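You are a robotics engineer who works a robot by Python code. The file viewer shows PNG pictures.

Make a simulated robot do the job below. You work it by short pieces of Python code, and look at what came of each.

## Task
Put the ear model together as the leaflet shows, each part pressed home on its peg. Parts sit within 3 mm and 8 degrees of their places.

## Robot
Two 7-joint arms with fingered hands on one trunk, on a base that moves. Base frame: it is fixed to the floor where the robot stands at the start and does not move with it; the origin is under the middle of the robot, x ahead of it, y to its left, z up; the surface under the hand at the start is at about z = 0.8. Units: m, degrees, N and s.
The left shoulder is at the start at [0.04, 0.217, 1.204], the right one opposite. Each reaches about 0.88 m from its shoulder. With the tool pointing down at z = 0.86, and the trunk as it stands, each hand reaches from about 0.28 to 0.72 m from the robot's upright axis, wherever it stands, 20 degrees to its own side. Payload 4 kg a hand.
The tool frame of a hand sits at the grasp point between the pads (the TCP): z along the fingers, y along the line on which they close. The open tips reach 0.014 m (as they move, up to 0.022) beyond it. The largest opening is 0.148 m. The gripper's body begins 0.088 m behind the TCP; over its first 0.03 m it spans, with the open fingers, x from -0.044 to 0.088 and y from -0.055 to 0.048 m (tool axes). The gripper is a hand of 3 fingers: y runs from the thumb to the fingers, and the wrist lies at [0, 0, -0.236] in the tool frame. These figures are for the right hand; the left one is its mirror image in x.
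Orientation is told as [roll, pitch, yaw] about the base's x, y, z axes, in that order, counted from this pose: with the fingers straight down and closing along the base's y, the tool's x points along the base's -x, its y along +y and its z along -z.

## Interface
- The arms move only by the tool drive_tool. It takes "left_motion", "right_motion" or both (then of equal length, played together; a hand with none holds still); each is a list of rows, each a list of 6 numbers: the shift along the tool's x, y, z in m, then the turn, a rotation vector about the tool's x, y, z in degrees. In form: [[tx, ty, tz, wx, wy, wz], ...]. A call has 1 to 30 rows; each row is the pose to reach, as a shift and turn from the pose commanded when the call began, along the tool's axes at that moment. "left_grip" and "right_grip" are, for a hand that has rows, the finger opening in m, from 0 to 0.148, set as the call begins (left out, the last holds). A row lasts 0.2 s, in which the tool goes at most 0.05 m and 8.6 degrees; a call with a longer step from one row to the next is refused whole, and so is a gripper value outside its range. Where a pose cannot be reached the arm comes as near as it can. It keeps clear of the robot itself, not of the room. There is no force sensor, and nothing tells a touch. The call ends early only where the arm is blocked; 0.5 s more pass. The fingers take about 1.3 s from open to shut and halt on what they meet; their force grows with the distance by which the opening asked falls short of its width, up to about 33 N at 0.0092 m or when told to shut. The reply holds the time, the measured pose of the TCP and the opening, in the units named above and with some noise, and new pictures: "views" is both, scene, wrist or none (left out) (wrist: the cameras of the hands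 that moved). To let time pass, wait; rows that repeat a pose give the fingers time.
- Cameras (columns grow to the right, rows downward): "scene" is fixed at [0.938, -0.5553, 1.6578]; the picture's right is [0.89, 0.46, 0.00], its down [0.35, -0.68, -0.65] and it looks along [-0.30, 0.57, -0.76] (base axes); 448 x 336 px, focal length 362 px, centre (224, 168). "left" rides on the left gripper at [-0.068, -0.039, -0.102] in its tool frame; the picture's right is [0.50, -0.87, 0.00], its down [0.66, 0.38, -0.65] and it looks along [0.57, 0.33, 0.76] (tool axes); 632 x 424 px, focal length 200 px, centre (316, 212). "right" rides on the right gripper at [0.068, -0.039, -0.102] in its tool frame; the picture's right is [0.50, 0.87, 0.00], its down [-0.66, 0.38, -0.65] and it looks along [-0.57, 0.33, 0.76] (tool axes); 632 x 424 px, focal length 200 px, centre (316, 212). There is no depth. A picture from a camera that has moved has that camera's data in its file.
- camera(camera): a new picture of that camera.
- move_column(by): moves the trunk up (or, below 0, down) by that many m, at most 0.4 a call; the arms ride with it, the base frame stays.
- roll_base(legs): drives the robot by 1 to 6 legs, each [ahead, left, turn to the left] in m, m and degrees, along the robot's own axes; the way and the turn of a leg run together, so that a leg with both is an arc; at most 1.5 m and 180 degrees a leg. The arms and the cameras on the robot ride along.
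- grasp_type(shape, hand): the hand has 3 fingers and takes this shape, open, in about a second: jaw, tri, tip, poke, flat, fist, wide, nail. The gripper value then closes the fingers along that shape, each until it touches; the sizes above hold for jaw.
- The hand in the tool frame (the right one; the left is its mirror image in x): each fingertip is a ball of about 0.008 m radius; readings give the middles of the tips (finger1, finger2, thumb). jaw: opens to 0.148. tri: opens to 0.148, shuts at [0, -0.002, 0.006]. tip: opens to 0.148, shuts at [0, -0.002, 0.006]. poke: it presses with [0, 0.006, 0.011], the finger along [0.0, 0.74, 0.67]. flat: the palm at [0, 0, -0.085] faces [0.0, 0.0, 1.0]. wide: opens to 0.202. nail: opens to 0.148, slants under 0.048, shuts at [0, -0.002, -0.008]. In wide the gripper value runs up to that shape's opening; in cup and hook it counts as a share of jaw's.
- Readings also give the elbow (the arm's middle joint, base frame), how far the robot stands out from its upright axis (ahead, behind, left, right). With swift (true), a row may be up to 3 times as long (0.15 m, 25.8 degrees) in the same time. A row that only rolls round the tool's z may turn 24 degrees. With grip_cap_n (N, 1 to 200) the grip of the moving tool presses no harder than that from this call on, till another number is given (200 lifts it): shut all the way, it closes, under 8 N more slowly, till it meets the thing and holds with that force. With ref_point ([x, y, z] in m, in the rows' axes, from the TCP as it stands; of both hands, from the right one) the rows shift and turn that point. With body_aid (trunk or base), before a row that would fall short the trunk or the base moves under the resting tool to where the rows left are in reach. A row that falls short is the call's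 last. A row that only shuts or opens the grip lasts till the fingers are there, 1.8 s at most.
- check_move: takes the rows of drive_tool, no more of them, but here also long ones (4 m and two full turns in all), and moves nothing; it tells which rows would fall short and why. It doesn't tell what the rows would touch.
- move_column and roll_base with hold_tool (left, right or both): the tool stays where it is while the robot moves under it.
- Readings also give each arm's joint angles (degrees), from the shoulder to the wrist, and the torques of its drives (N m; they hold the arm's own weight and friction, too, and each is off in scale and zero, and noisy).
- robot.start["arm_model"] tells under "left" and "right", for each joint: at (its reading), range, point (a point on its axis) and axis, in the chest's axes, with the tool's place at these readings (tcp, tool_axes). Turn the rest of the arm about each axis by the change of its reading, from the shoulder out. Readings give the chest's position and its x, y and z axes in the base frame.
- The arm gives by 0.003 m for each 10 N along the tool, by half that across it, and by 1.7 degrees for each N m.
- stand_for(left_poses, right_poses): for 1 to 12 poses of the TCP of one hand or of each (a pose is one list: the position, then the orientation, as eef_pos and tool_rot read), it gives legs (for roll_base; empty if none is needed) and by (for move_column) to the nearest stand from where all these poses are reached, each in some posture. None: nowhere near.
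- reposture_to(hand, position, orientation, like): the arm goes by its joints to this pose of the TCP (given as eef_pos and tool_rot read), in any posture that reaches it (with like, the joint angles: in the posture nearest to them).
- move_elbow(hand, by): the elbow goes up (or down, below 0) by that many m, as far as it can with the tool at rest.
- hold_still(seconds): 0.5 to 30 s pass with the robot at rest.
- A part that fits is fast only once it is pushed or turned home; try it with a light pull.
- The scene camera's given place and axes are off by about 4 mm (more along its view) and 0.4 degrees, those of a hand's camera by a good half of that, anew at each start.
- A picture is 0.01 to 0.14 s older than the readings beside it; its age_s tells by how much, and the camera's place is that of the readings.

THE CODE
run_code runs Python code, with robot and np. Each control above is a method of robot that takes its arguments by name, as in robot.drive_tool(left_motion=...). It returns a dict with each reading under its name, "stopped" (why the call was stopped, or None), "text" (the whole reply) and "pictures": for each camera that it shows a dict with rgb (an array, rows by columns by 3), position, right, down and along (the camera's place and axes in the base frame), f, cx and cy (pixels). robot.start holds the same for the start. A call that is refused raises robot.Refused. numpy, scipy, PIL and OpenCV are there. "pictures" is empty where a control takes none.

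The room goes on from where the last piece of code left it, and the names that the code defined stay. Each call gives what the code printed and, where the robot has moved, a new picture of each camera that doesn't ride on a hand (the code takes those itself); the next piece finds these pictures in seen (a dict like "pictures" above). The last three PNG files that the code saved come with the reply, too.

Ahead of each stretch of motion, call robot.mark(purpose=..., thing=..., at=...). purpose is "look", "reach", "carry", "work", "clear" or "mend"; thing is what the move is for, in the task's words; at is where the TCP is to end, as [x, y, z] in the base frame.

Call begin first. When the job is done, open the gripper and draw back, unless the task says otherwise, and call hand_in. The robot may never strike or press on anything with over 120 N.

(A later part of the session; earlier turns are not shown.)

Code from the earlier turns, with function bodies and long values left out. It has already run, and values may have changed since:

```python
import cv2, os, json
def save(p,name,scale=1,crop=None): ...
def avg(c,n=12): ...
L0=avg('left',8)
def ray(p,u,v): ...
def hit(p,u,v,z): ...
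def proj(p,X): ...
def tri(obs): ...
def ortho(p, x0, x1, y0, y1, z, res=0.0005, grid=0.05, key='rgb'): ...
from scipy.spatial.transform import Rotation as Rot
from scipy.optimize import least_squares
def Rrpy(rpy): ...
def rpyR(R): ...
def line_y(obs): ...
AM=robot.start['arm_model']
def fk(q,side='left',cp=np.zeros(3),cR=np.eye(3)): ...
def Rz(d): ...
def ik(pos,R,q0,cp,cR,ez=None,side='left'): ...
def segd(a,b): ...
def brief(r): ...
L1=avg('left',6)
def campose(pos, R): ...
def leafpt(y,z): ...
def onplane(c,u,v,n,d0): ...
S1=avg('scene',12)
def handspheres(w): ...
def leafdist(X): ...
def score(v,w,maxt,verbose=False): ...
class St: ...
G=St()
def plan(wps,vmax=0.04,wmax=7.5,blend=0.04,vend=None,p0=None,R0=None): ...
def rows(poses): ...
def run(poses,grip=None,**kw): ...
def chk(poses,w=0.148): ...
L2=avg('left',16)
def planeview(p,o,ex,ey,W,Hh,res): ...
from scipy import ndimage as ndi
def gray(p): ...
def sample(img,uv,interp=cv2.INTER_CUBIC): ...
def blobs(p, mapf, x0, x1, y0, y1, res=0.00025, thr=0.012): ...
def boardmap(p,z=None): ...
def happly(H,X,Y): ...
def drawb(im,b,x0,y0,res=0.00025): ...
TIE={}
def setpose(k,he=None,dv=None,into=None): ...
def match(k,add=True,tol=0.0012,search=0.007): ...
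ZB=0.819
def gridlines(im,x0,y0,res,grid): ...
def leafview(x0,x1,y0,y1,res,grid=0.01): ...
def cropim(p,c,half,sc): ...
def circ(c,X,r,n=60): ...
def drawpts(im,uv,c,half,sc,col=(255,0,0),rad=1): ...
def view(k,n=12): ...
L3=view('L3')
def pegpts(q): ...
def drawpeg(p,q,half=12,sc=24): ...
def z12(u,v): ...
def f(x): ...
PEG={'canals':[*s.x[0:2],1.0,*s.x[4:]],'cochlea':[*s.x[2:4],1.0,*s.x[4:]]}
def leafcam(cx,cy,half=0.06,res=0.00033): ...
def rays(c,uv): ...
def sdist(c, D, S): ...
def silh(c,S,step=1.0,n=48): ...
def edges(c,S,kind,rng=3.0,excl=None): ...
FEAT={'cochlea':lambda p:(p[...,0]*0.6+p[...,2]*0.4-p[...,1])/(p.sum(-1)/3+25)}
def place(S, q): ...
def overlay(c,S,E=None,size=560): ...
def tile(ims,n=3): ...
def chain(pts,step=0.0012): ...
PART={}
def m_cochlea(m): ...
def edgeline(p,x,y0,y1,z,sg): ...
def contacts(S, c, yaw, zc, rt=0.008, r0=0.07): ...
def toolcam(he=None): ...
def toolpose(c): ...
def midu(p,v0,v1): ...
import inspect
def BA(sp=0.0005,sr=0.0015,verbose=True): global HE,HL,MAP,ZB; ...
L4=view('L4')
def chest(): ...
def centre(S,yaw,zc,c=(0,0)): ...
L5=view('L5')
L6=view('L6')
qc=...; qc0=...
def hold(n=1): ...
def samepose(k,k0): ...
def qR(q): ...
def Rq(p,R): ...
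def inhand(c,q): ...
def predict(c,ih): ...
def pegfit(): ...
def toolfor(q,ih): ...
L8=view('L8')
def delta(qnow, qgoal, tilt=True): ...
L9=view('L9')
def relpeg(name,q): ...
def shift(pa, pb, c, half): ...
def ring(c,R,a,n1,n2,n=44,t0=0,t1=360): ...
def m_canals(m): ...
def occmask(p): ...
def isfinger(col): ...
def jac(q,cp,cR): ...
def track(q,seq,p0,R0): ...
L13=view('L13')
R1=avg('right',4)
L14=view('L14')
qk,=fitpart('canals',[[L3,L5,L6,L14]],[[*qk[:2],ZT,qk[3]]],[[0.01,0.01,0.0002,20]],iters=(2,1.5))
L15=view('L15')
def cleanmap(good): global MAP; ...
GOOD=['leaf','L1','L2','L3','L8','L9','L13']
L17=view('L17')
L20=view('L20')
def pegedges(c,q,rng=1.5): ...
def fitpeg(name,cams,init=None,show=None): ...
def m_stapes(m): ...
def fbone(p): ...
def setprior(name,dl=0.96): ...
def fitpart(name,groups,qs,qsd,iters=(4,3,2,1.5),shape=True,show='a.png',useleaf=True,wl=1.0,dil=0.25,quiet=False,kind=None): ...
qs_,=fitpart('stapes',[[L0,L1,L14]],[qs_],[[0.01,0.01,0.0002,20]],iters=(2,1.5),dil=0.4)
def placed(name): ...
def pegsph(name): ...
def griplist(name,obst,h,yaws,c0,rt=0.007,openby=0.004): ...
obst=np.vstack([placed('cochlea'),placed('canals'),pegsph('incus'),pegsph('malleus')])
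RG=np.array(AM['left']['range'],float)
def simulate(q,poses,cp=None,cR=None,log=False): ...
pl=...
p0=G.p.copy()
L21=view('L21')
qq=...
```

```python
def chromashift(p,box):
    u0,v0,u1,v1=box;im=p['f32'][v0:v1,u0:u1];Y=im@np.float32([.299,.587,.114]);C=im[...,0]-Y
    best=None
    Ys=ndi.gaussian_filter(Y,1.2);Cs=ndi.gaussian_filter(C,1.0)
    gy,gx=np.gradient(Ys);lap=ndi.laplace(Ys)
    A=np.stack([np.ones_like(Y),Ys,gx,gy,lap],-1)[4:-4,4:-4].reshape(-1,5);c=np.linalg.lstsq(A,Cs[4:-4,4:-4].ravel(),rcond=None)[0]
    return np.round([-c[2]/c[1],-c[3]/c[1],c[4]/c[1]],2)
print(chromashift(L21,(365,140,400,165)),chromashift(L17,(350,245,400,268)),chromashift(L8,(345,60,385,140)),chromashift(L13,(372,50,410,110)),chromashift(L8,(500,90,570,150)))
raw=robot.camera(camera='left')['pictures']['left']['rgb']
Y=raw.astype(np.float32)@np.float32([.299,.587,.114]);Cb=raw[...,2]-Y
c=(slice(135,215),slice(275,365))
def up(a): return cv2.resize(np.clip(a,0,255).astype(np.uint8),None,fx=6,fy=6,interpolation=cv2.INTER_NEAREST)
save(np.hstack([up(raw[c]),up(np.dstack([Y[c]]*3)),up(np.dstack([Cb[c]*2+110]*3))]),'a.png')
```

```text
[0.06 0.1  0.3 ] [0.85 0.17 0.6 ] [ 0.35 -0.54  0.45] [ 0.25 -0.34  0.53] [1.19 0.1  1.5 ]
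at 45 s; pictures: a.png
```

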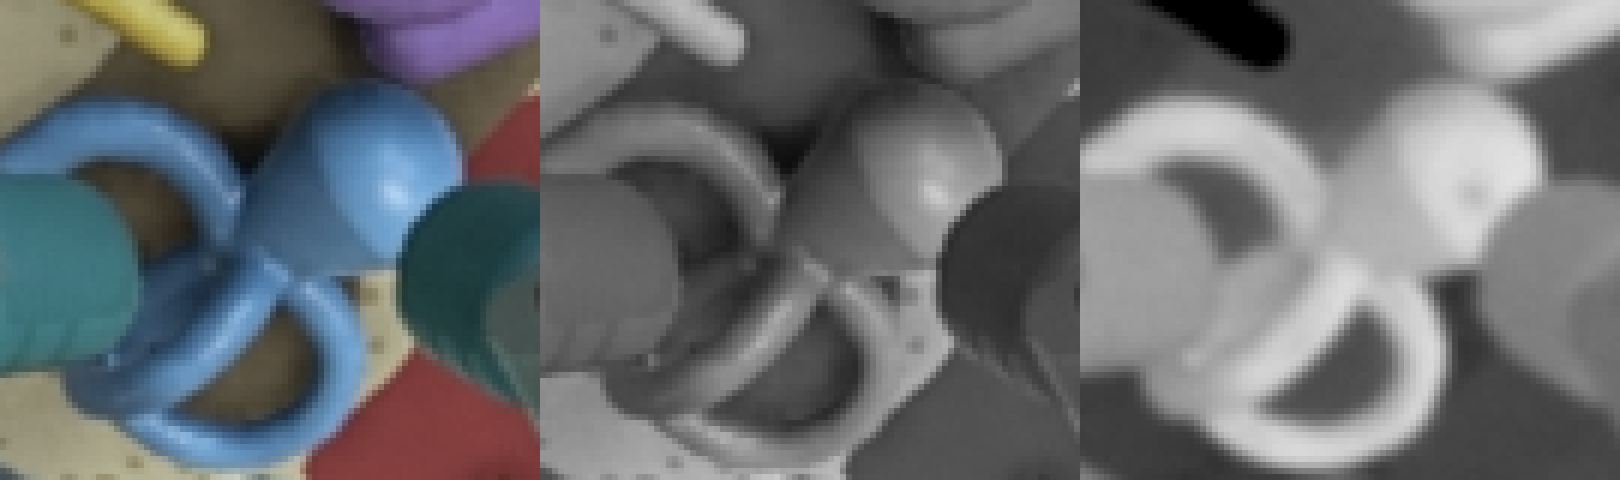

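```python
FEAT['canals']=lambda p:(p[...,2]-p[...,0])
FEAT['cochlea']=lambda p:(p[...,0]*0.4+p[...,2]*0.6-p[...,1])
FEAT['bone']=lambda p:(p[...,0]-p[...,2])+0.0*p[...,1]
FEAT['bone_red']=lambda p:(p[...,1]-p[...,0])*0.5+0.5*p[...,1]
ZT=ZB-0.02
qk,qq=fitpart('canals',[[L3,L5,L6,L14,L15],[L21]],[[*qk[:2],ZT,qk[3]],[*PEG['canals'][:2],ZB,0]],[[0.01,0.01,0.0002,20],[0.003,0.003,0.0003,3]],iters=(2,1.5),show='a.png');print('canals',relpeg('canals',qq))
qc0,qc,qq=fitpart('cochlea',[[L1,L3],[L4,L5,L6],[L13,L17,L21]],[[*qc0[:2],ZT,qc0[3]],[*qc[:2],ZT,qc[3]],[*PEG['cochlea'][:2],ZB,0]],[[0.01,0.01,0.0002,20]]*2+[[0.003,0.003,0.003,2]],iters=(2,1.5),show=None);print('cochlea',relpeg('cochlea',qq))
```

```text
m [-0.1, -0.4, 7.9, 14.1, -18.1, 5.1, 6.2, 7.2, -42.6, -6.1, 4.4, 19.6, -33.0, 24.0, 4.4, 17.7, -38.8, 8.6, 7.4, 18.7, -16.7, 4.2, 17.0] dl 0.71 z range [-0.0063  0.0286]
res [(436, 0.18), (120, 0.38), (258, 0.21), (264, 0.21), (222, 0.22), (188, 0.16), (209, 0.17)] dil [-0.23 -0.3  -0.38 -0.28 -0.15  0.07]
pose [0.693  0.2206 0.7991] [-43.5] sd [0.1  0.09 0.18 0.15]
pose [ 0.583  -0.0755  0.819 ] [0.2] sd [0.14 0.17 0.24 0.2 ]
canals [ 1.57  0.63 -0.08  0.25]
m [-0.8, -0.3, 23.1, -9.1, -0.8, 7.6, -0.5, 5.8, 5.2, 0.7, -18.6, -16.1, 5.5, 8.2, 256.2] dl 1.0 z range [-0.0028  0.0285]
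res [(184, 0.17), (76, 0.27), (156, 0.12), (112, 0.12), (155, 0.12), (167, 0.09), (162, 0.12), (163, 0.09), (167, 0.11)] dil [-0.11 -0.02 -0.15 -0.04  0.05  0.22  0.22  0.26]
pose [0.6855 0.1009 0.7991] [45.4] sd [0.07 0.11 0.17 0.49]
pose [0.7025 0.1607 0.7991] [37.2] sd [0.08 0.08 0.17 0.47]
pose [ 0.6242 -0.05    0.8194] [0.] sd [0.06 0.06 0.21 0.42]
cochlea [0.84 0.06 0.24 0.01]
at 45 s; pictures: a.png
```

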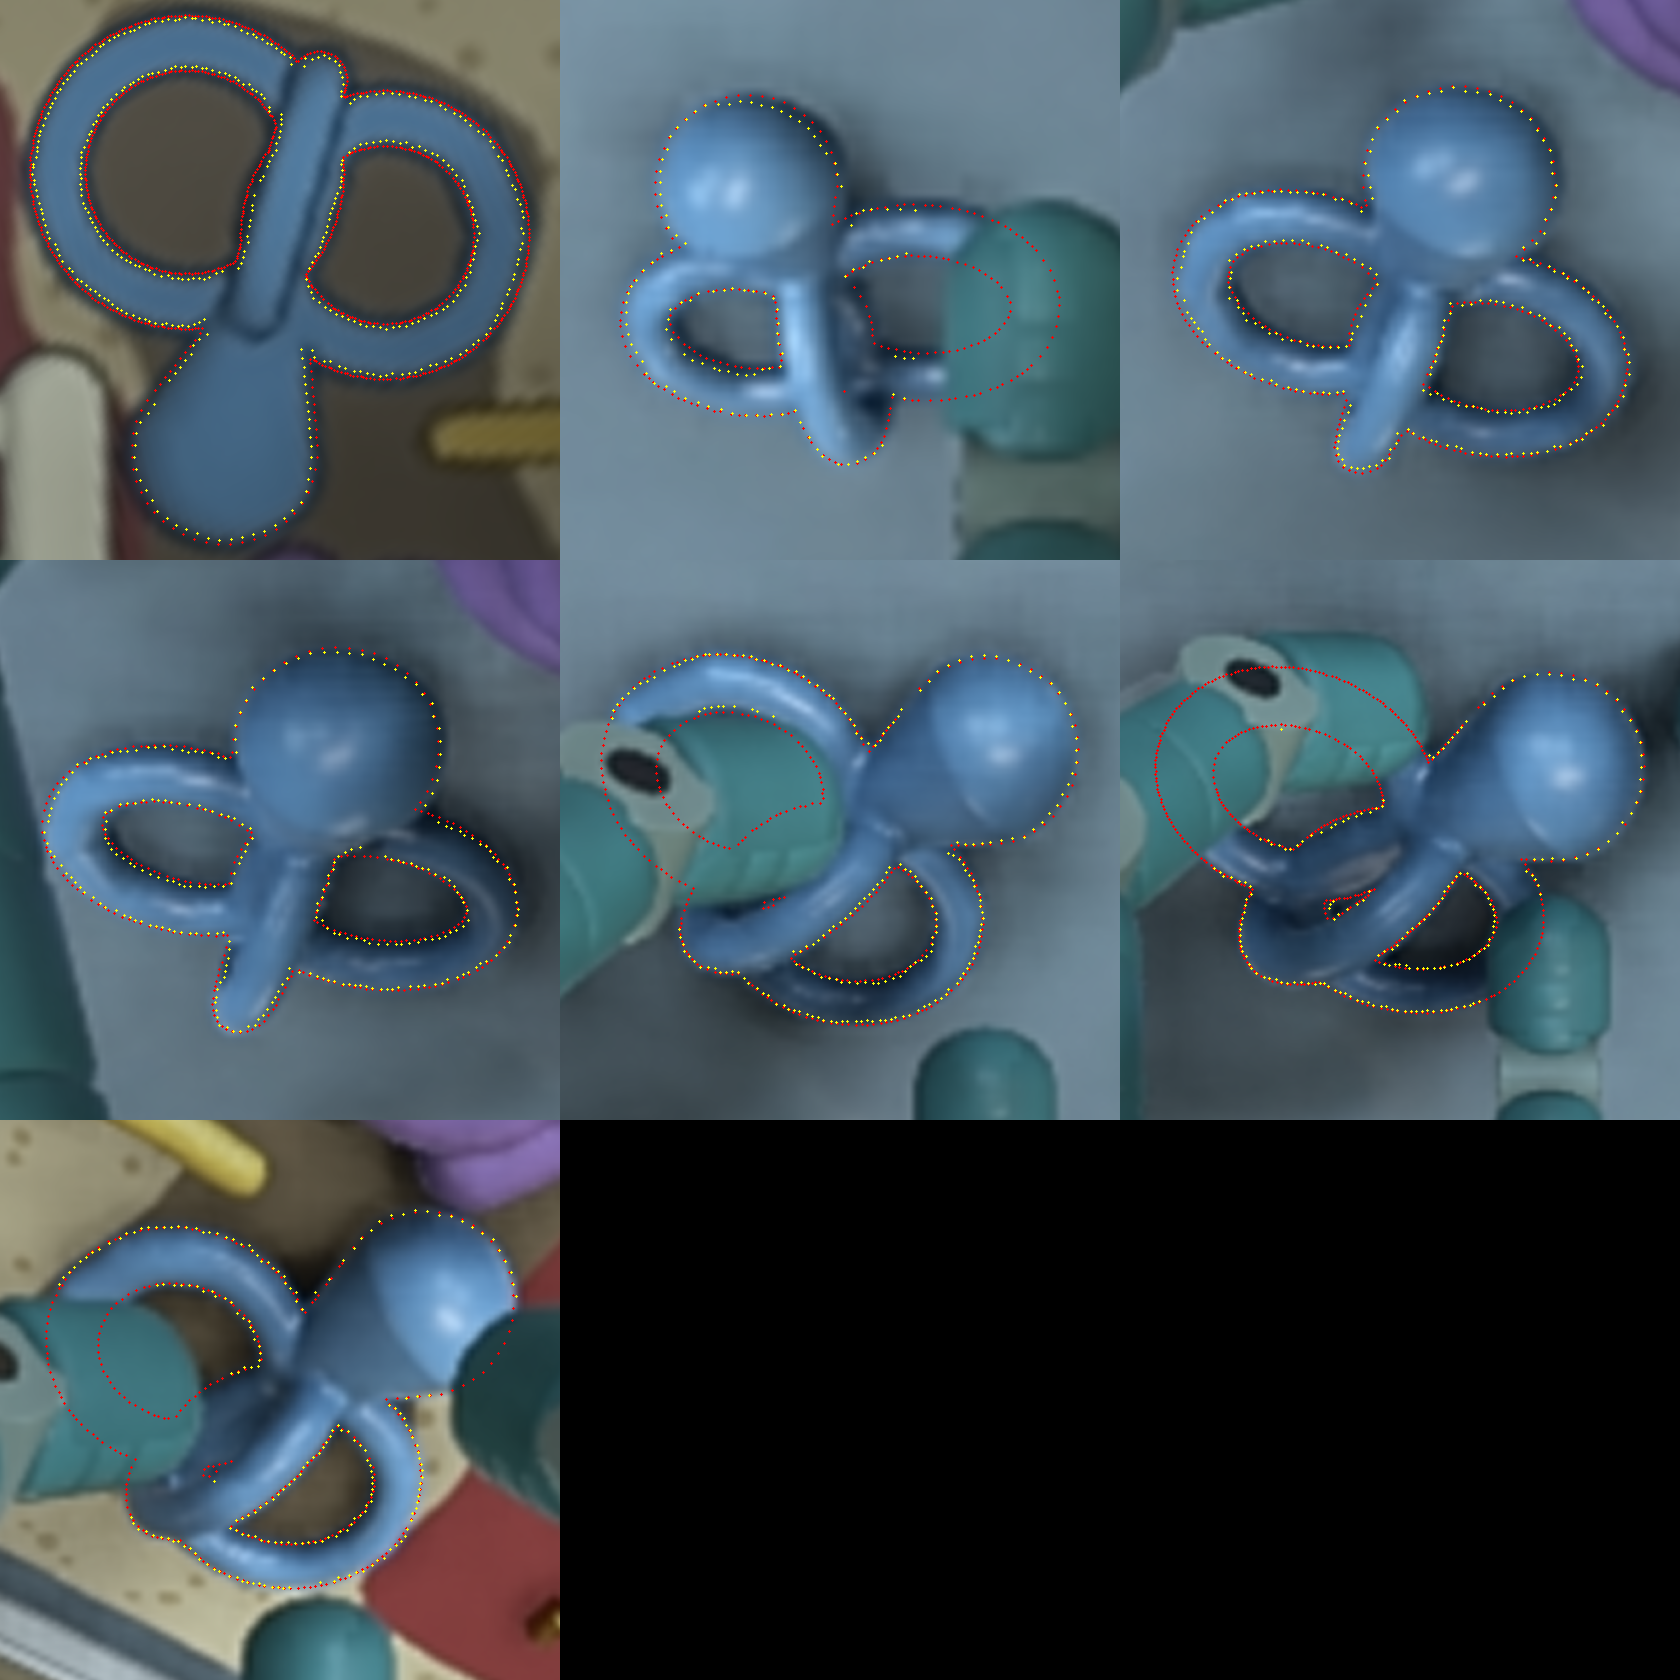

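```python
pl=plan([([0.50,0.14,0.885],25),([0.33,0.205,0.864],-25),([0.275,0.31,0.86],-50),([0.274,0.358,0.852],-60)],vmax=0.045,blend=0.06)
chk(pl,0.05);print(simulate(G.r['left_joint angles'],pl)[::2])
robot.mark(purpose='reach',thing='stirrup',at=[0.274,0.358,0.815])
r=run(pl,grip=0.054)
L22=view('L22');save(L22,'l.png',2)
```

```text
19 every row is in reach
left fingertips at the last pose, as now bent (base frame): [[0.295, 0.348, 0.847], [0.275, 0.385, 0.847], [0.253, 0.348, 0.847]]
min leaflet clearance 0.04174732373102304
(array([  79.30646087,  115.93760634, -132.06667717,  135.76073121,
       -145.76532606,   61.921556  , -105.26615006]), np.float64(0.08375888752293718))
t 49.5 stopped None pos [0.2759, 0.3593, 0.8513] rot [0.0, -0.3, -60.0] w 0.0538 elbow [0.1926, 0.5232, 1.3011]
  q [66.6, 110.5, -128.2, 134.5, -149.7, 51.7, -92.6] tq [-1.77, 4.58, 3.06, -0.07, 0.01, -0.23, -0.15] chest [-0.0321, 0.0009, 1.2744] base [-0.0317, -0.0022, -30.0]
  cmd [0.274 0.358 0.852] [  0.   0. -60.] tips [[-0.03, 0.0167, 0.0059], [0.0294, 0.0181, 0.0062], [-0.0004, -0.035, 0.006]]
at 50 s; pictures: scene, l.png
```

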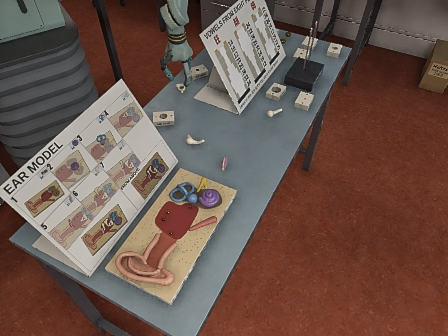

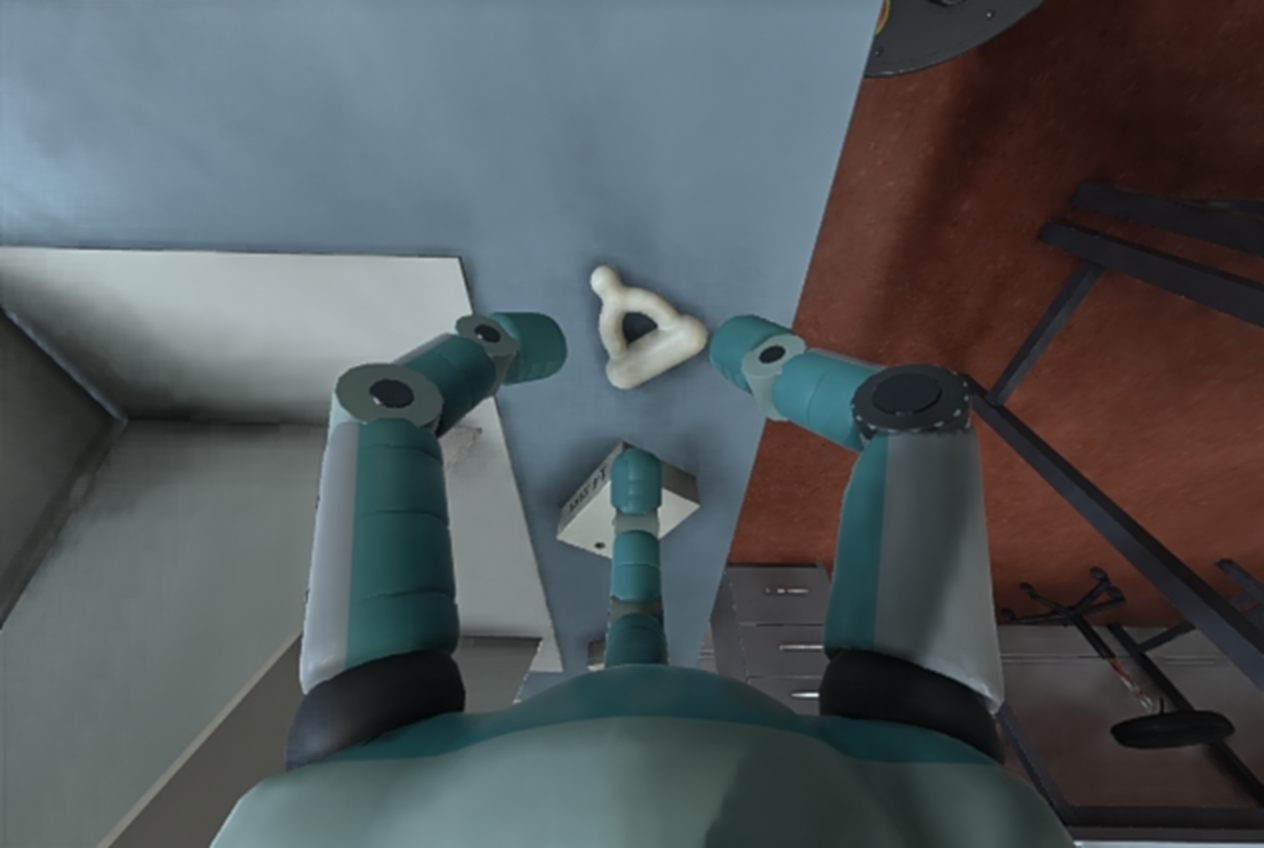

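```python
FEAT['bone']=lambda p:(p[...,0]-p[...,2])+0.35*p[...,0]
Pt=PART['stapes'];Pt['m0'][4]=8.5;Pt['m0'][5:7]=7,7.5;Pt['sd'][5:7]=2,2
qs_,=fitpart('stapes',[[L0,L1,L14,L22]],[[*qs_[:2],ZT,qs_[3]]],[[0.01,0.01,0.0002,20]],iters=(3,2,1.5),dil=0.3)
print(fitpart('stapes',[[L22]],[qs_],[[0.01,0.01,0.0002,20]],iters=(2,1.5),shape=False,show=None))
obst=np.vstack([placed('cochlea')+[0.0008,0,0,0],placed('canals')+[0.001,0.0003,0,0],pegsph('incus'),pegsph('malleus')])
griplist('stapes',obst,0.0095,range(-102,-77,3),[0,-0.009],openby=0.002)
```

```text
m [0.0, -0.1, 1.3, 14.8, 8.6, 4.6, 5.5, 4.7, 13.2, 11.3, -15.2, 8.7, -20.7, -28.1, 3.5, 3.3, -36.2, 3.9, 5.5] dl 0.8 z range [-0.004   0.0141]
res [(167, 0.14), (73, 1.22), (47, 1.25), (49, 0.85), (166, 0.11)] dil [-0.45 -0.01 -0.59 -0.27]
pose [0.2672 0.366  0.7991] [31.7] sd [0.09 0.14 0.2  0.33]
res [(168, 0.1)] dil [-0.24]
pose [0.2671 0.366  0.7991] [31.8] sd [0.06 0.11 0.18 0.16]
[array([ 0.26714475,  0.36599487,  0.7990575 , 31.77379437])]
-102 c [  1.5 -10.4] r 31.6 side [25, 50, 11] up [15, 26, 15] clear [-1.1, 42.6, -0.4] peg [0.43 0.05 0.52]
-99 c [ 1.  -9.5] r 30.5 side [25, 60, 18] up [15, 26, 15] clear [-0.3, 42.3, -0.6] peg [0.4  0.07 0.53]
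-96 c [ 0.1 -8.6] r 29.2 side [26, 71, 26] up [15, 26, 15] clear [0.5, 39.6, -0.1] peg [0.36 0.1  0.54]
-93 c [-0.9 -8. ] r 27.7 side [27, 71, 36] up [15, 28, 15] clear [1.6, 37.1, 1.1] peg [0.32 0.12 0.57]
-90 c [-1.1 -8. ] r 26.7 side [30, 10, 34] up [15, 32, 15] clear [3.0, 35.8, -0.1] peg [0.3  0.12 0.59]
-87 c [-0.7 -8.1] r 26.1 side [34, 8, 29] up [15, 32, 15] clear [4.9, 35.2, -1.1] peg [0.29 0.11 0.6 ]
-84 c [-0.2 -8.2] r 25.6 side [38, 6, 25] up [15, 31, 15] clear [6.7, 34.7, -2.1] peg [0.29 0.1  0.61]
-81 c [ 0.4 -8.2] r 25.0 side [42, 6, 25] up [15, 31, 15] clear [8.6, 34.0, -2.9] peg [0.3  0.09 0.61]
-78 c [ 1.  -8.1] r 24.4 side [45, 13, 19] up [15, 32, 15] clear [10.3, 33.2, -3.7] peg [0.31 0.08 0.62]
at 50 s; pictures: a.png
```

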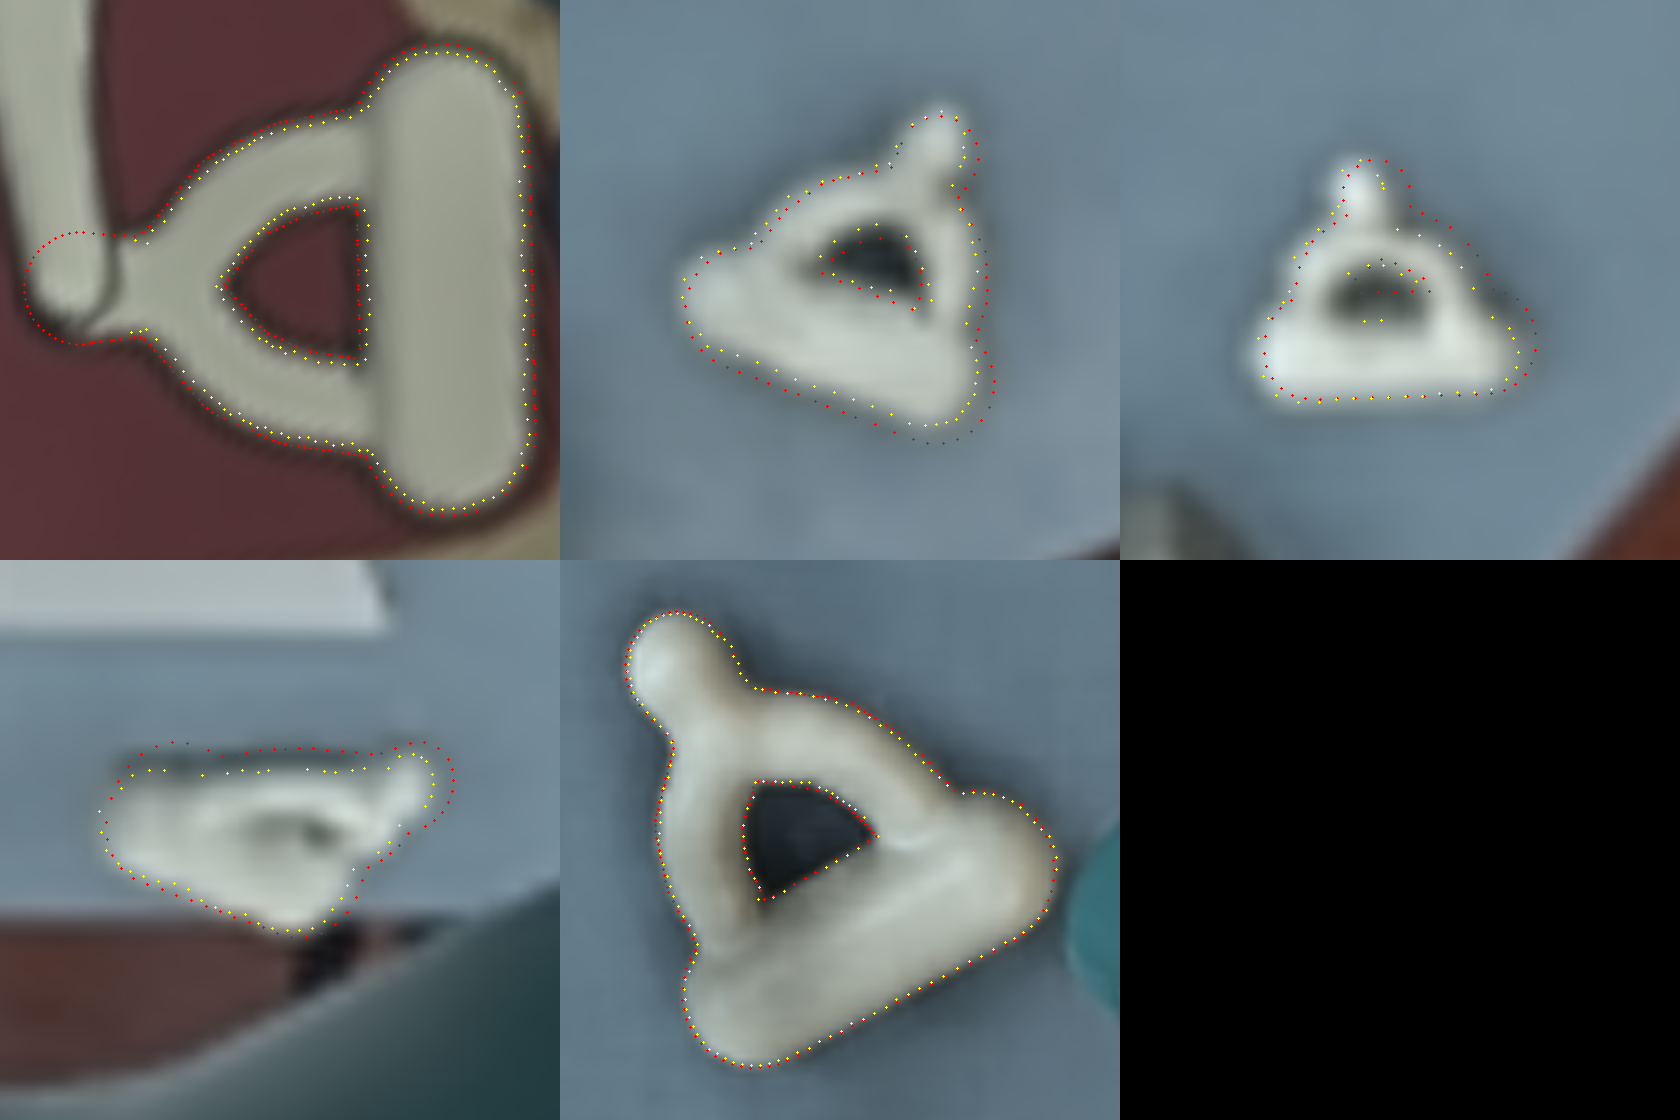

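```python
TIE['v_foot']['L22']=(460.5/2,256.5/2);BA()
Pt=PART['stapes'];Pt['m0'][[14,15,17]]=4.5,4.5,5;Pt['sd'][[14,15,17]]=0.3,0.3,0.5
qs_,=fitpart('stapes',[[L22]],[[*qs_[:2],ZT,qs_[3]]],[[0.01,0.01,0.0004,20]],iters=(2,1.5),dil=0.3,show=None)
p,R=toolpose(L22);off=p-G.p;print('tool-cmd',off)
g=np.array([*qs_[:2],ZT])+Rz(qs_[3])@[-0.0003,-0.0082,0.0145]-[off[0],off[1],0.0];print(g,-93+qs_[3])
pl=plan([(g+[0,0,0.02],-93+qs_[3]),(g,-93+qs_[3])],vmax=0.013,blend=0.01)
r=run(pl)
L23=view('L23');save(L23,'l.png',2)
q23,=fitpart('stapes',[[L23]],[qs_],[[0.01,0.01,0.0004,20]],iters=(3,1.5),shape=False,show='a.png')
p,R=toolpose(L23);print('tool-cmd',p-G.p,'hand in part frame',Rz(-q23[3])@(p-q23[:3]),rpyR(R)[2]-q23[3])
```

```text
HE [-1.4  -1.7  -1.54 -5.82  4.7   4.25  0.36] sd [0.16 1.31 1.5  0.43 0.64 0.71 0.39] ZB 0.81908 1.99
leaf 93 med 0.06 
L17 89 med 0.051 [-0.1  0.5  0.3  0.3 -1.6 -0.5] tool-cmd [ 0.3 -0.6  1.2] [-0.02  0.09 -0.21]
L18 82 med 0.052 [-0.5  0.8 -0.3  0.5 -0.2 -0.3] tool-cmd [0.6 0.4 1.5] [-0.08 -0.07 -0.11]
L19 84 med 0.061 [-0.2 -0.4 -0.2 -0.3  0.1  0.5] tool-cmd [ 1.1 -1.1  6.5] [-0.14 -0.1  -0.09]
L20 86 med 0.061 [ 0.9 -0.7 -0.2 -0.8  1.5  0.9] tool-cmd [ 0.6 -0.6 -0.5] [-0.06 -0.06 -0.22]
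L21 94 med 0.043 [-0.4  0.5 -0.2 -1.   0.  -0.4] tool-cmd [-0.4  0.6 -0.1] [-0.17  0.08  0.07]
L22 0 med None [ 0.2  0.4  0.2 -0.6  0.4 -0.1] tool-cmd [ 0.4  1.7 -0.7] [-0.13 -0.3  -0.03]
m [0.0, -0.1, 1.3, 14.8, 8.7, 5.7, 6.2, 4.8, 13.4, 11.3, -15.0, 8.6, -20.8, -28.1, 4.5, 4.5, -36.1, 5.1, 5.5] dl 0.85 z range [-0.0029  0.0149]
res [(167, 0.14), (166, 0.09)] dil [-0.3]
pose [0.2674 0.3662 0.799 ] [31.8] sd [0.09 0.21 0.38 0.34]
tool-cmd [ 0.00037447  0.00165542 -0.00066531]
[0.27104749 0.35740049 0.81362175] -61.19775826221347
t 51.0 stopped None pos [0.273, 0.3599, 0.8155] rot [0.2, -0.1, -61.5] w 0.0544 elbow [0.226, 0.5167, 1.2815]
  q [68.9, 103.5, -137.9, 129.4, -157.5, 46.0, -82.1] tq [-0.82, 1.88, 1.71, -0.44, 0.01, -0.36, -0.16] chest [-0.032, 0.0007, 1.2764] base [-0.0318, -0.0022, -30.0]
  cmd [0.271  0.3574 0.8136] [  0.    0.  -61.2] tips [[-0.03, 0.0167, 0.0059], [0.0314, 0.0173, 0.0064], [-0.0004, -0.035, 0.006]]
res [(186, 0.11)] dil [-0.41]
pose [0.2677 0.3654 0.7987] [31.8] sd [0.05 0.16 0.23 0.15]
tool-cmd [0.00117815 0.00213764 0.00125494] hand in part frame [ 0.00073906 -0.00730531  0.01613171] -93.19394953451884
at 51 s; pictures: scene, l.png, a.png
```

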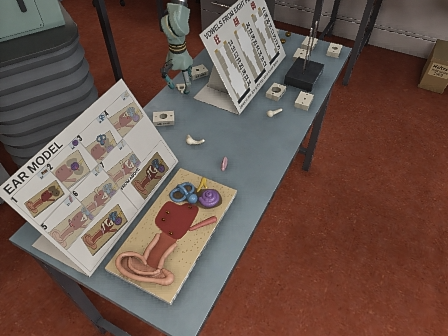

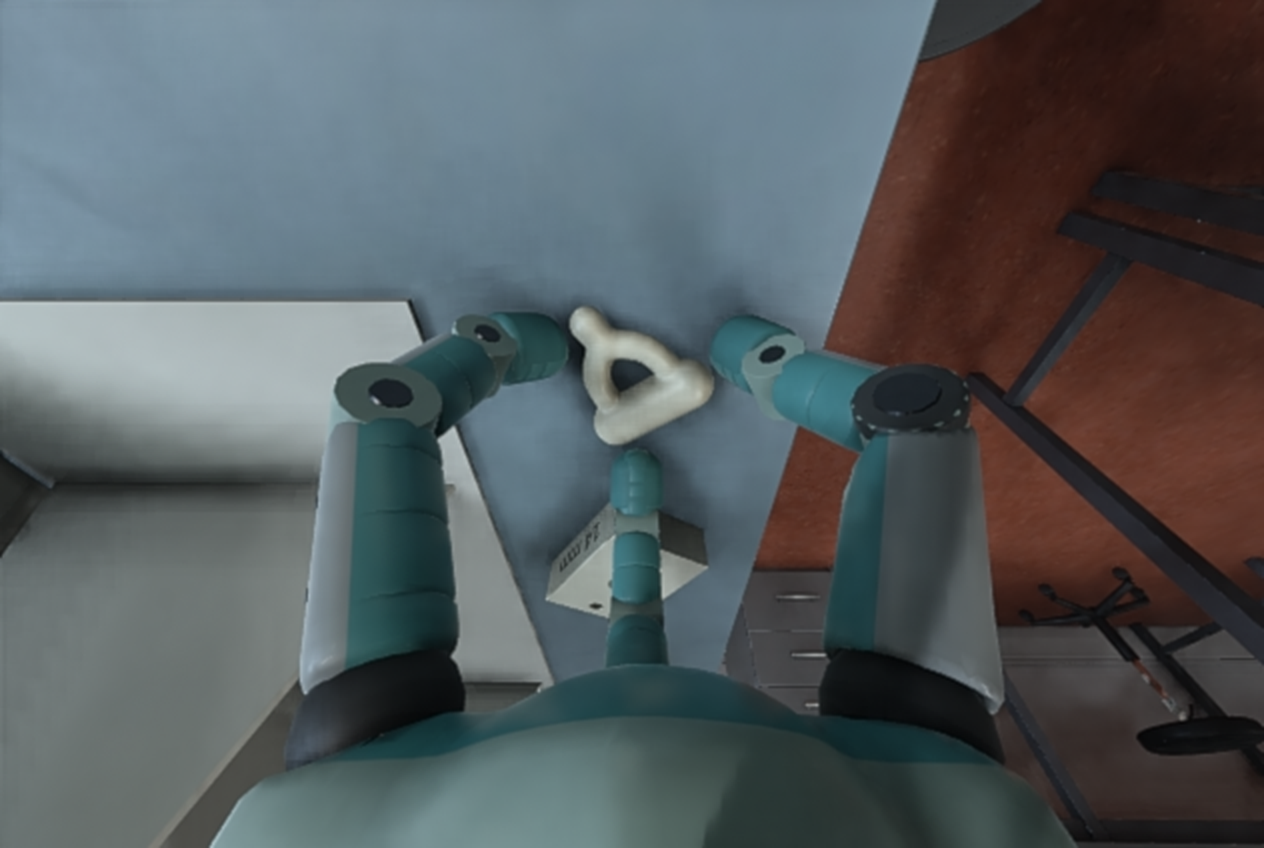

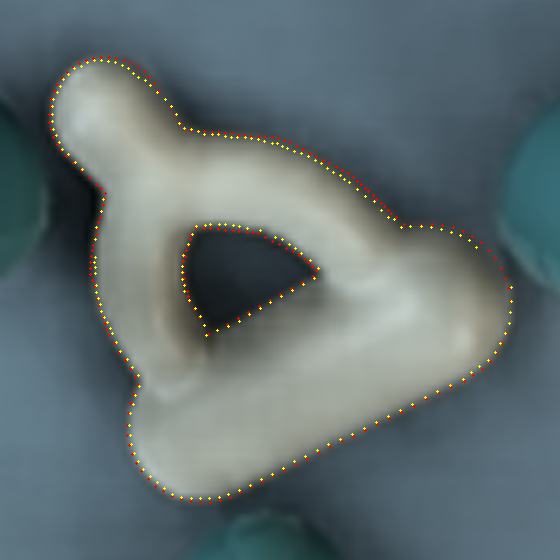

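```python
r=run(hold(1),grip=0.0,grip_cap_n=20)
L24=view('L24');L24['occ']=occmask(L24)
save(np.hstack([cropim(p,(318,195),55,7) for p in (L23,L24)]),'b.png')
print('scene shift',shift(L23,L24,(190,160),14),shift(L23,L24,(540,120),25))
q24,=fitpart('stapes',[[L24]],[[*q23[:2],ZT,q23[3]]],[[0.01,0.01,0.0003,20]],iters=(5,3,1.5),shape=False,show='a.png')
p,R=toolpose(L24);print('tool-cmd',p-G.p,'hand in part frame',Rz(-q24[3])@(p-q24[:3]),rpyR(R)[2]-q24[3])
```

```text
t 52.0 stopped None pos [0.2731, 0.3598, 0.8151] rot [0.3, -0.1, -61.5] w 0.0366 elbow [0.2294, 0.5117, 1.2824]
  q [68.9, 103.4, -138.0, 129.4, -157.6, 46.0, -82.0] tq [-0.48, 3.13, 1.45, -0.44, 0.31, -0.48, -0.16] chest [-0.032, 0.0007, 1.2762] base [-0.0317, -0.0022, -30.0]
  cmd [0.271  0.3574 0.8136] [  0.    0.  -61.2] tips [[-0.0221, 0.0129, 0.0049], [0.0247, 0.014, 0.0053], [0.0001, -0.0231, 0.0066]]
scene shift [-0.07  0.27] [ 0.47 -0.19]
res [(125, 0.09)] dil [-0.37]
pose [0.27   0.3695 0.7987] [24.6] sd [0.07 0.16 0.22 0.25]
tool-cmd [0.00129738 0.00202095 0.00084478] hand in part frame [-0.0020017  -0.01012033  0.01572259] -85.9941702739574
at 52 s; pictures: scene, b.png, a.png
```

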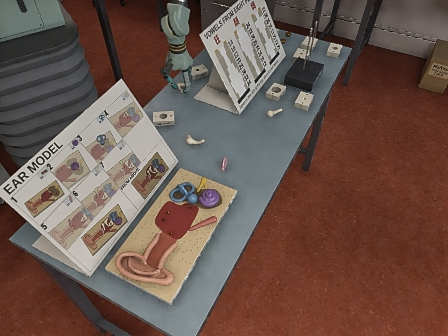

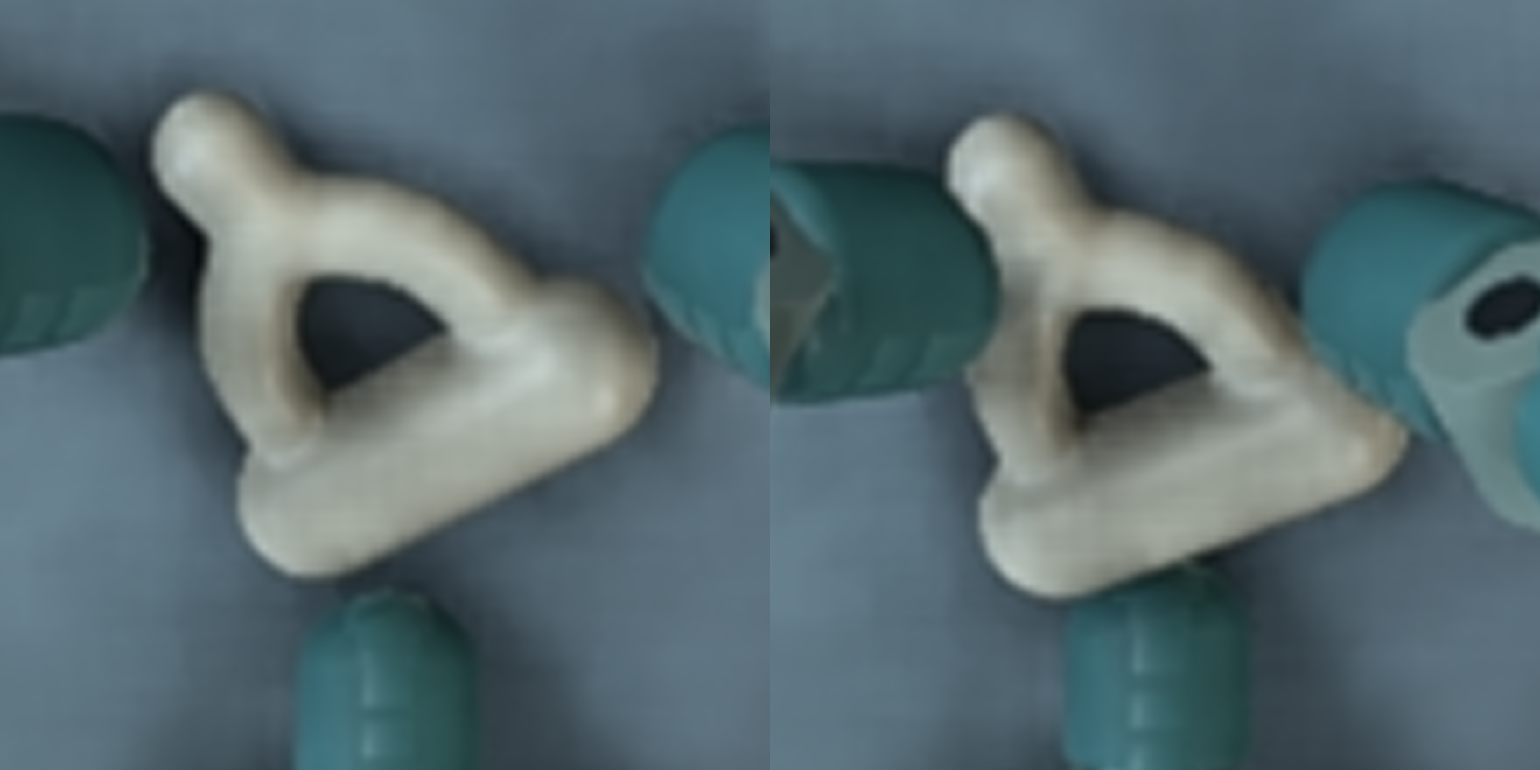

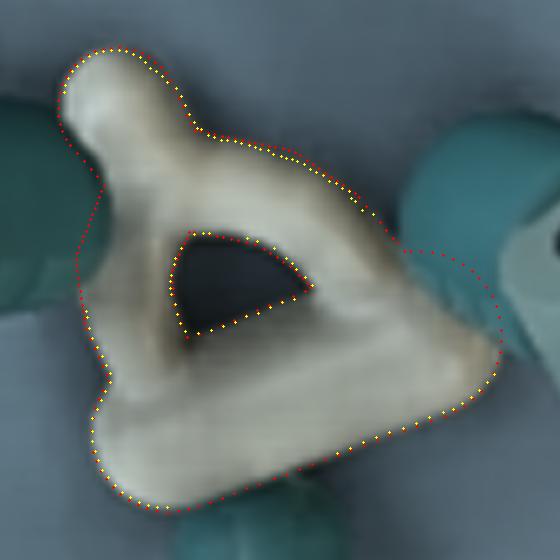

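```python
IH=inhand(L24,q24)
fitpeg('stapes',[L8,L9,L13])
tp,tR=toolfor([*PEG['stapes'][:2],ZB+0.015,-1],IH);tp-=[0.0005,-0.001,0.0008];print(tp,rpyR(tR))
pl=plan([(G.p+[0,-0.003,0.05],-61),([0.277,0.30,0.866],-58),([0.33,0.205,0.868],-55),([0.50,0.15,0.885],-65),(tp+[-0.003,0.012,0.045],tR),(tp,tR)],vmax=0.045,blend=0.05)
chk(pl,0.04);simulate(G.r['left_joint angles'],pl,log=True);
```

```text
stapes [ 0.58999 -0.10224] 0.23
[ 0.58731465 -0.11132265  0.84900263] [  0.1667147   -0.12503024 -86.99417027]
17 every row is in reach
left fingertips at the last pose, as now bent (base frame): [[0.601, -0.131, 0.845], [0.6, -0.084, 0.845], [0.564, -0.111, 0.844]]
min leaflet clearance 0.04223905648077773
[0.271 0.357 0.828] [  68.  105. -134.  132. -155.   49.  -85.] [0.22 0.52 1.29] 0.128 0.0
[0.273 0.337 0.864] [  66.  108. -126.  139. -152.   58.  -90.] [0.2  0.52 1.3 ] 0.123 0.0
[0.282 0.294 0.866] [  70.  101. -127.  142. -156.   66.  -80.] [0.24 0.51 1.28] 0.116 0.0
[0.302 0.255 0.867] [  73.   93. -126.  143. -155.   71.  -74.] [0.29 0.49 1.26] 0.106 0.0
[0.327 0.22  0.868] [  75.   85. -123.  141. -152.   74.  -71.] [0.33 0.46 1.25] 0.092 0.0
[0.364 0.195 0.871] [  78.   80. -120.  136. -145.   75.  -74.] [0.35 0.44 1.24] 0.084 0.0
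[0.405 0.181 0.876] [  82.   77. -119.  129. -137.   75.  -82.] [0.37 0.42 1.25] 0.087 0.0
[0.447 0.167 0.88 ] [  84.   74. -117.  121. -131.   74.  -90.] [0.39 0.4  1.25] 0.101 0.0
[0.486 0.148 0.884] [  86.   69. -116.  113. -125.   74.  -98.] [0.41 0.38 1.25] 0.121 0.0
[0.512 0.113 0.886] [  86.   63. -115.  107. -121.   75. -102.] [0.43 0.35 1.25] 0.11 0.0
[0.527 0.071 0.888] [  86.   56. -114.  102. -119.   75. -105.] [0.45 0.31 1.25] 0.104 0.0
[0.541 0.03  0.889] [  86.   49. -114.   96. -117.   76. -109.] [0.46 0.27 1.25] 0.113 0.0
[ 0.555 -0.012  0.891] [  86.   43. -113.   88. -114.   76. -114.] [0.47 0.23 1.25] 0.126 0.0
[ 0.569 -0.054  0.892] [  86.   36. -112.   80. -111.   77. -120.] [0.47 0.18 1.24] 0.138 0.0
[ 0.583 -0.095  0.889] [  85.   29. -111.   69. -108.   78. -128.] [0.47 0.14 1.24] 0.148 0.0
[ 0.587 -0.108  0.86 ] [  81.   25. -111.   62. -107.   76. -131.] [0.46 0.11 1.21] 0.138 0.0
[ 0.587 -0.111  0.849] [  80.   24. -111.   60. -107.   75. -131.] [0.46 0.11 1.2 ] 0.134 0.0
at 52 s; pictures: scene
```

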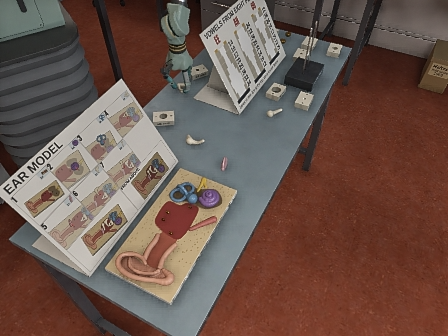

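```python
pl=plan([(G.p+[0,-0.003,0.05],-61),([0.277,0.30,0.864],-58),([0.33,0.205,0.864],-55),([0.50,0.15,0.885],-65),(tp+[-0.002,0.006,0.045],tR),(tp,tR)],vmax=0.04,blend=0.05)
robot.mark(purpose='carry',thing='stirrup',at=list(map(float,tp-[0,0,0.015])))
r=run(pl)
L25=view('L25');save(L25,'l.png',2)
save(np.hstack([cropim(p,(318,195),55,7) for p in (L24,L25)]),'b.png')
match('L25');GOOD.append('L25');BA();L25['occ']=occmask(L25)
qp=predict(L25,IH);print('pred',relpeg('stapes',qp))
```

```text
t 56.4 stopped None pos [0.5853, -0.1114, 0.848] rot [0.1, -0.3, -87.0] w 0.0 elbow [0.465, 0.1173, 1.2002]
  q [78.6, 25.7, -107.3, 63.1, -111.0, 76.8, -129.9] tq [20.75, -0.76, 5.17, -2.81, -0.08, -0.31, -0.02] chest [-0.0316, -0.0022, 1.2757] base [-0.0318, -0.0022, -30.0]
  cmd [ 0.5873 -0.1113  0.849 ] [  0.2  -0.1 -87. ] tips [[-0.0046, 0.0047, 0.0075], [0.0056, 0.0047, 0.0054], [-0.0001, -0.0045, 0.0063]]
L25 blobs 62 matched 57 shift [-0.001  -0.0005]
HE [-1.36 -1.79 -1.48 -5.77  4.81  4.45  0.2 ] sd [0.15 1.31 1.5  0.41 0.63 0.7  0.38] ZB 0.81904 1.99
leaf 93 med 0.068 
L20 86 med 0.064 [ 0.9 -0.7 -0.3 -1.3  1.3  0.8] tool-cmd [ 0.6 -0.6 -0.6] [-0.03 -0.05 -0.21]
L21 94 med 0.046 [-0.3  0.4 -0.3 -1.7 -0.3 -0.4] tool-cmd [-0.4  0.5 -0.2] [-0.13  0.1   0.08]
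L22 0 med None [ 0.2  0.4  0.2 -0.6  0.4 -0.1] tool-cmd [ 0.4  1.7 -0.7] [-0.13 -0.3  -0.03]
L23 0 med None [0. 0. 0. 0. 0. 0.] tool-cmd [1.2 2.1 1.3] [-0.02 -0.17 -0.2 ]
L24 0 med None [0. 0. 0. 0. 0. 0.] tool-cmd [1.3 2.  0.8] [-0.03 -0.21 -0.25]
L25 58 med 0.044 [-0.9 -0.4  0.4 -0.3 -0.3  0.8] tool-cmd [-2.   0.2 -0.6] [-0.25  0.08 -0.07]
pred [-2.49  1.08 13.58 -1.07 -0.25  0.08]
at 56 s; pictures: scene, l.png, b.png
```

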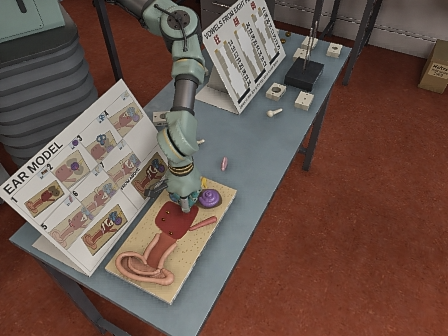

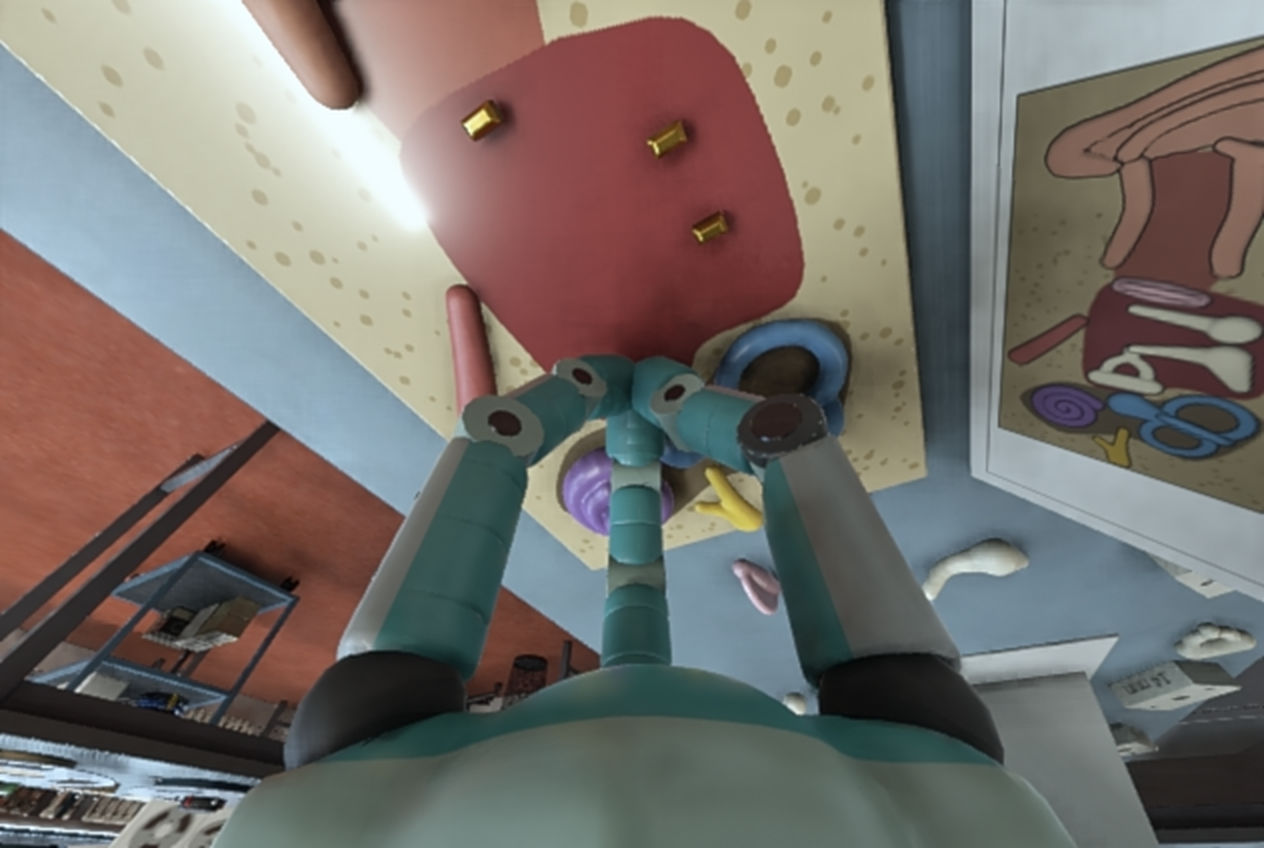

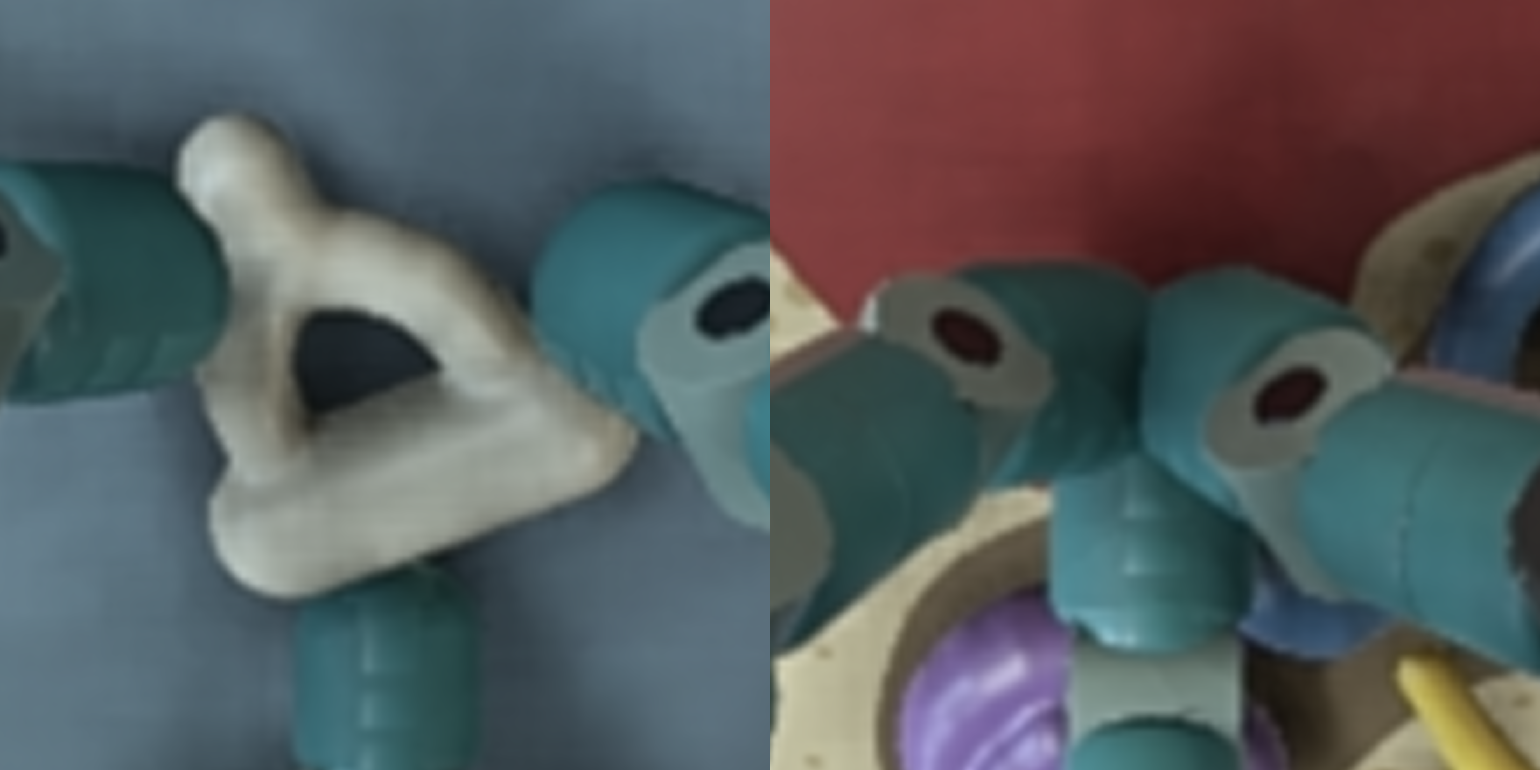

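```python
S3=avg('scene',16);R2=avg('right',6)
print(hit(L25,607.5,320,ZT+0.008))
save(np.hstack([cropim(S1,(181,88),18,14),cropim(S3,(181,88),18,14),cropim(L25,(607,320),25.2,10)]),'a.png')
save(np.hstack([cropim(R1,(593,122),25,12),cropim(R2,(593,122),25,12)]),'b.png')
```

```text
[0.27914453 0.35044106 0.80712175]
at 56 s; pictures: a.png, b.png
```

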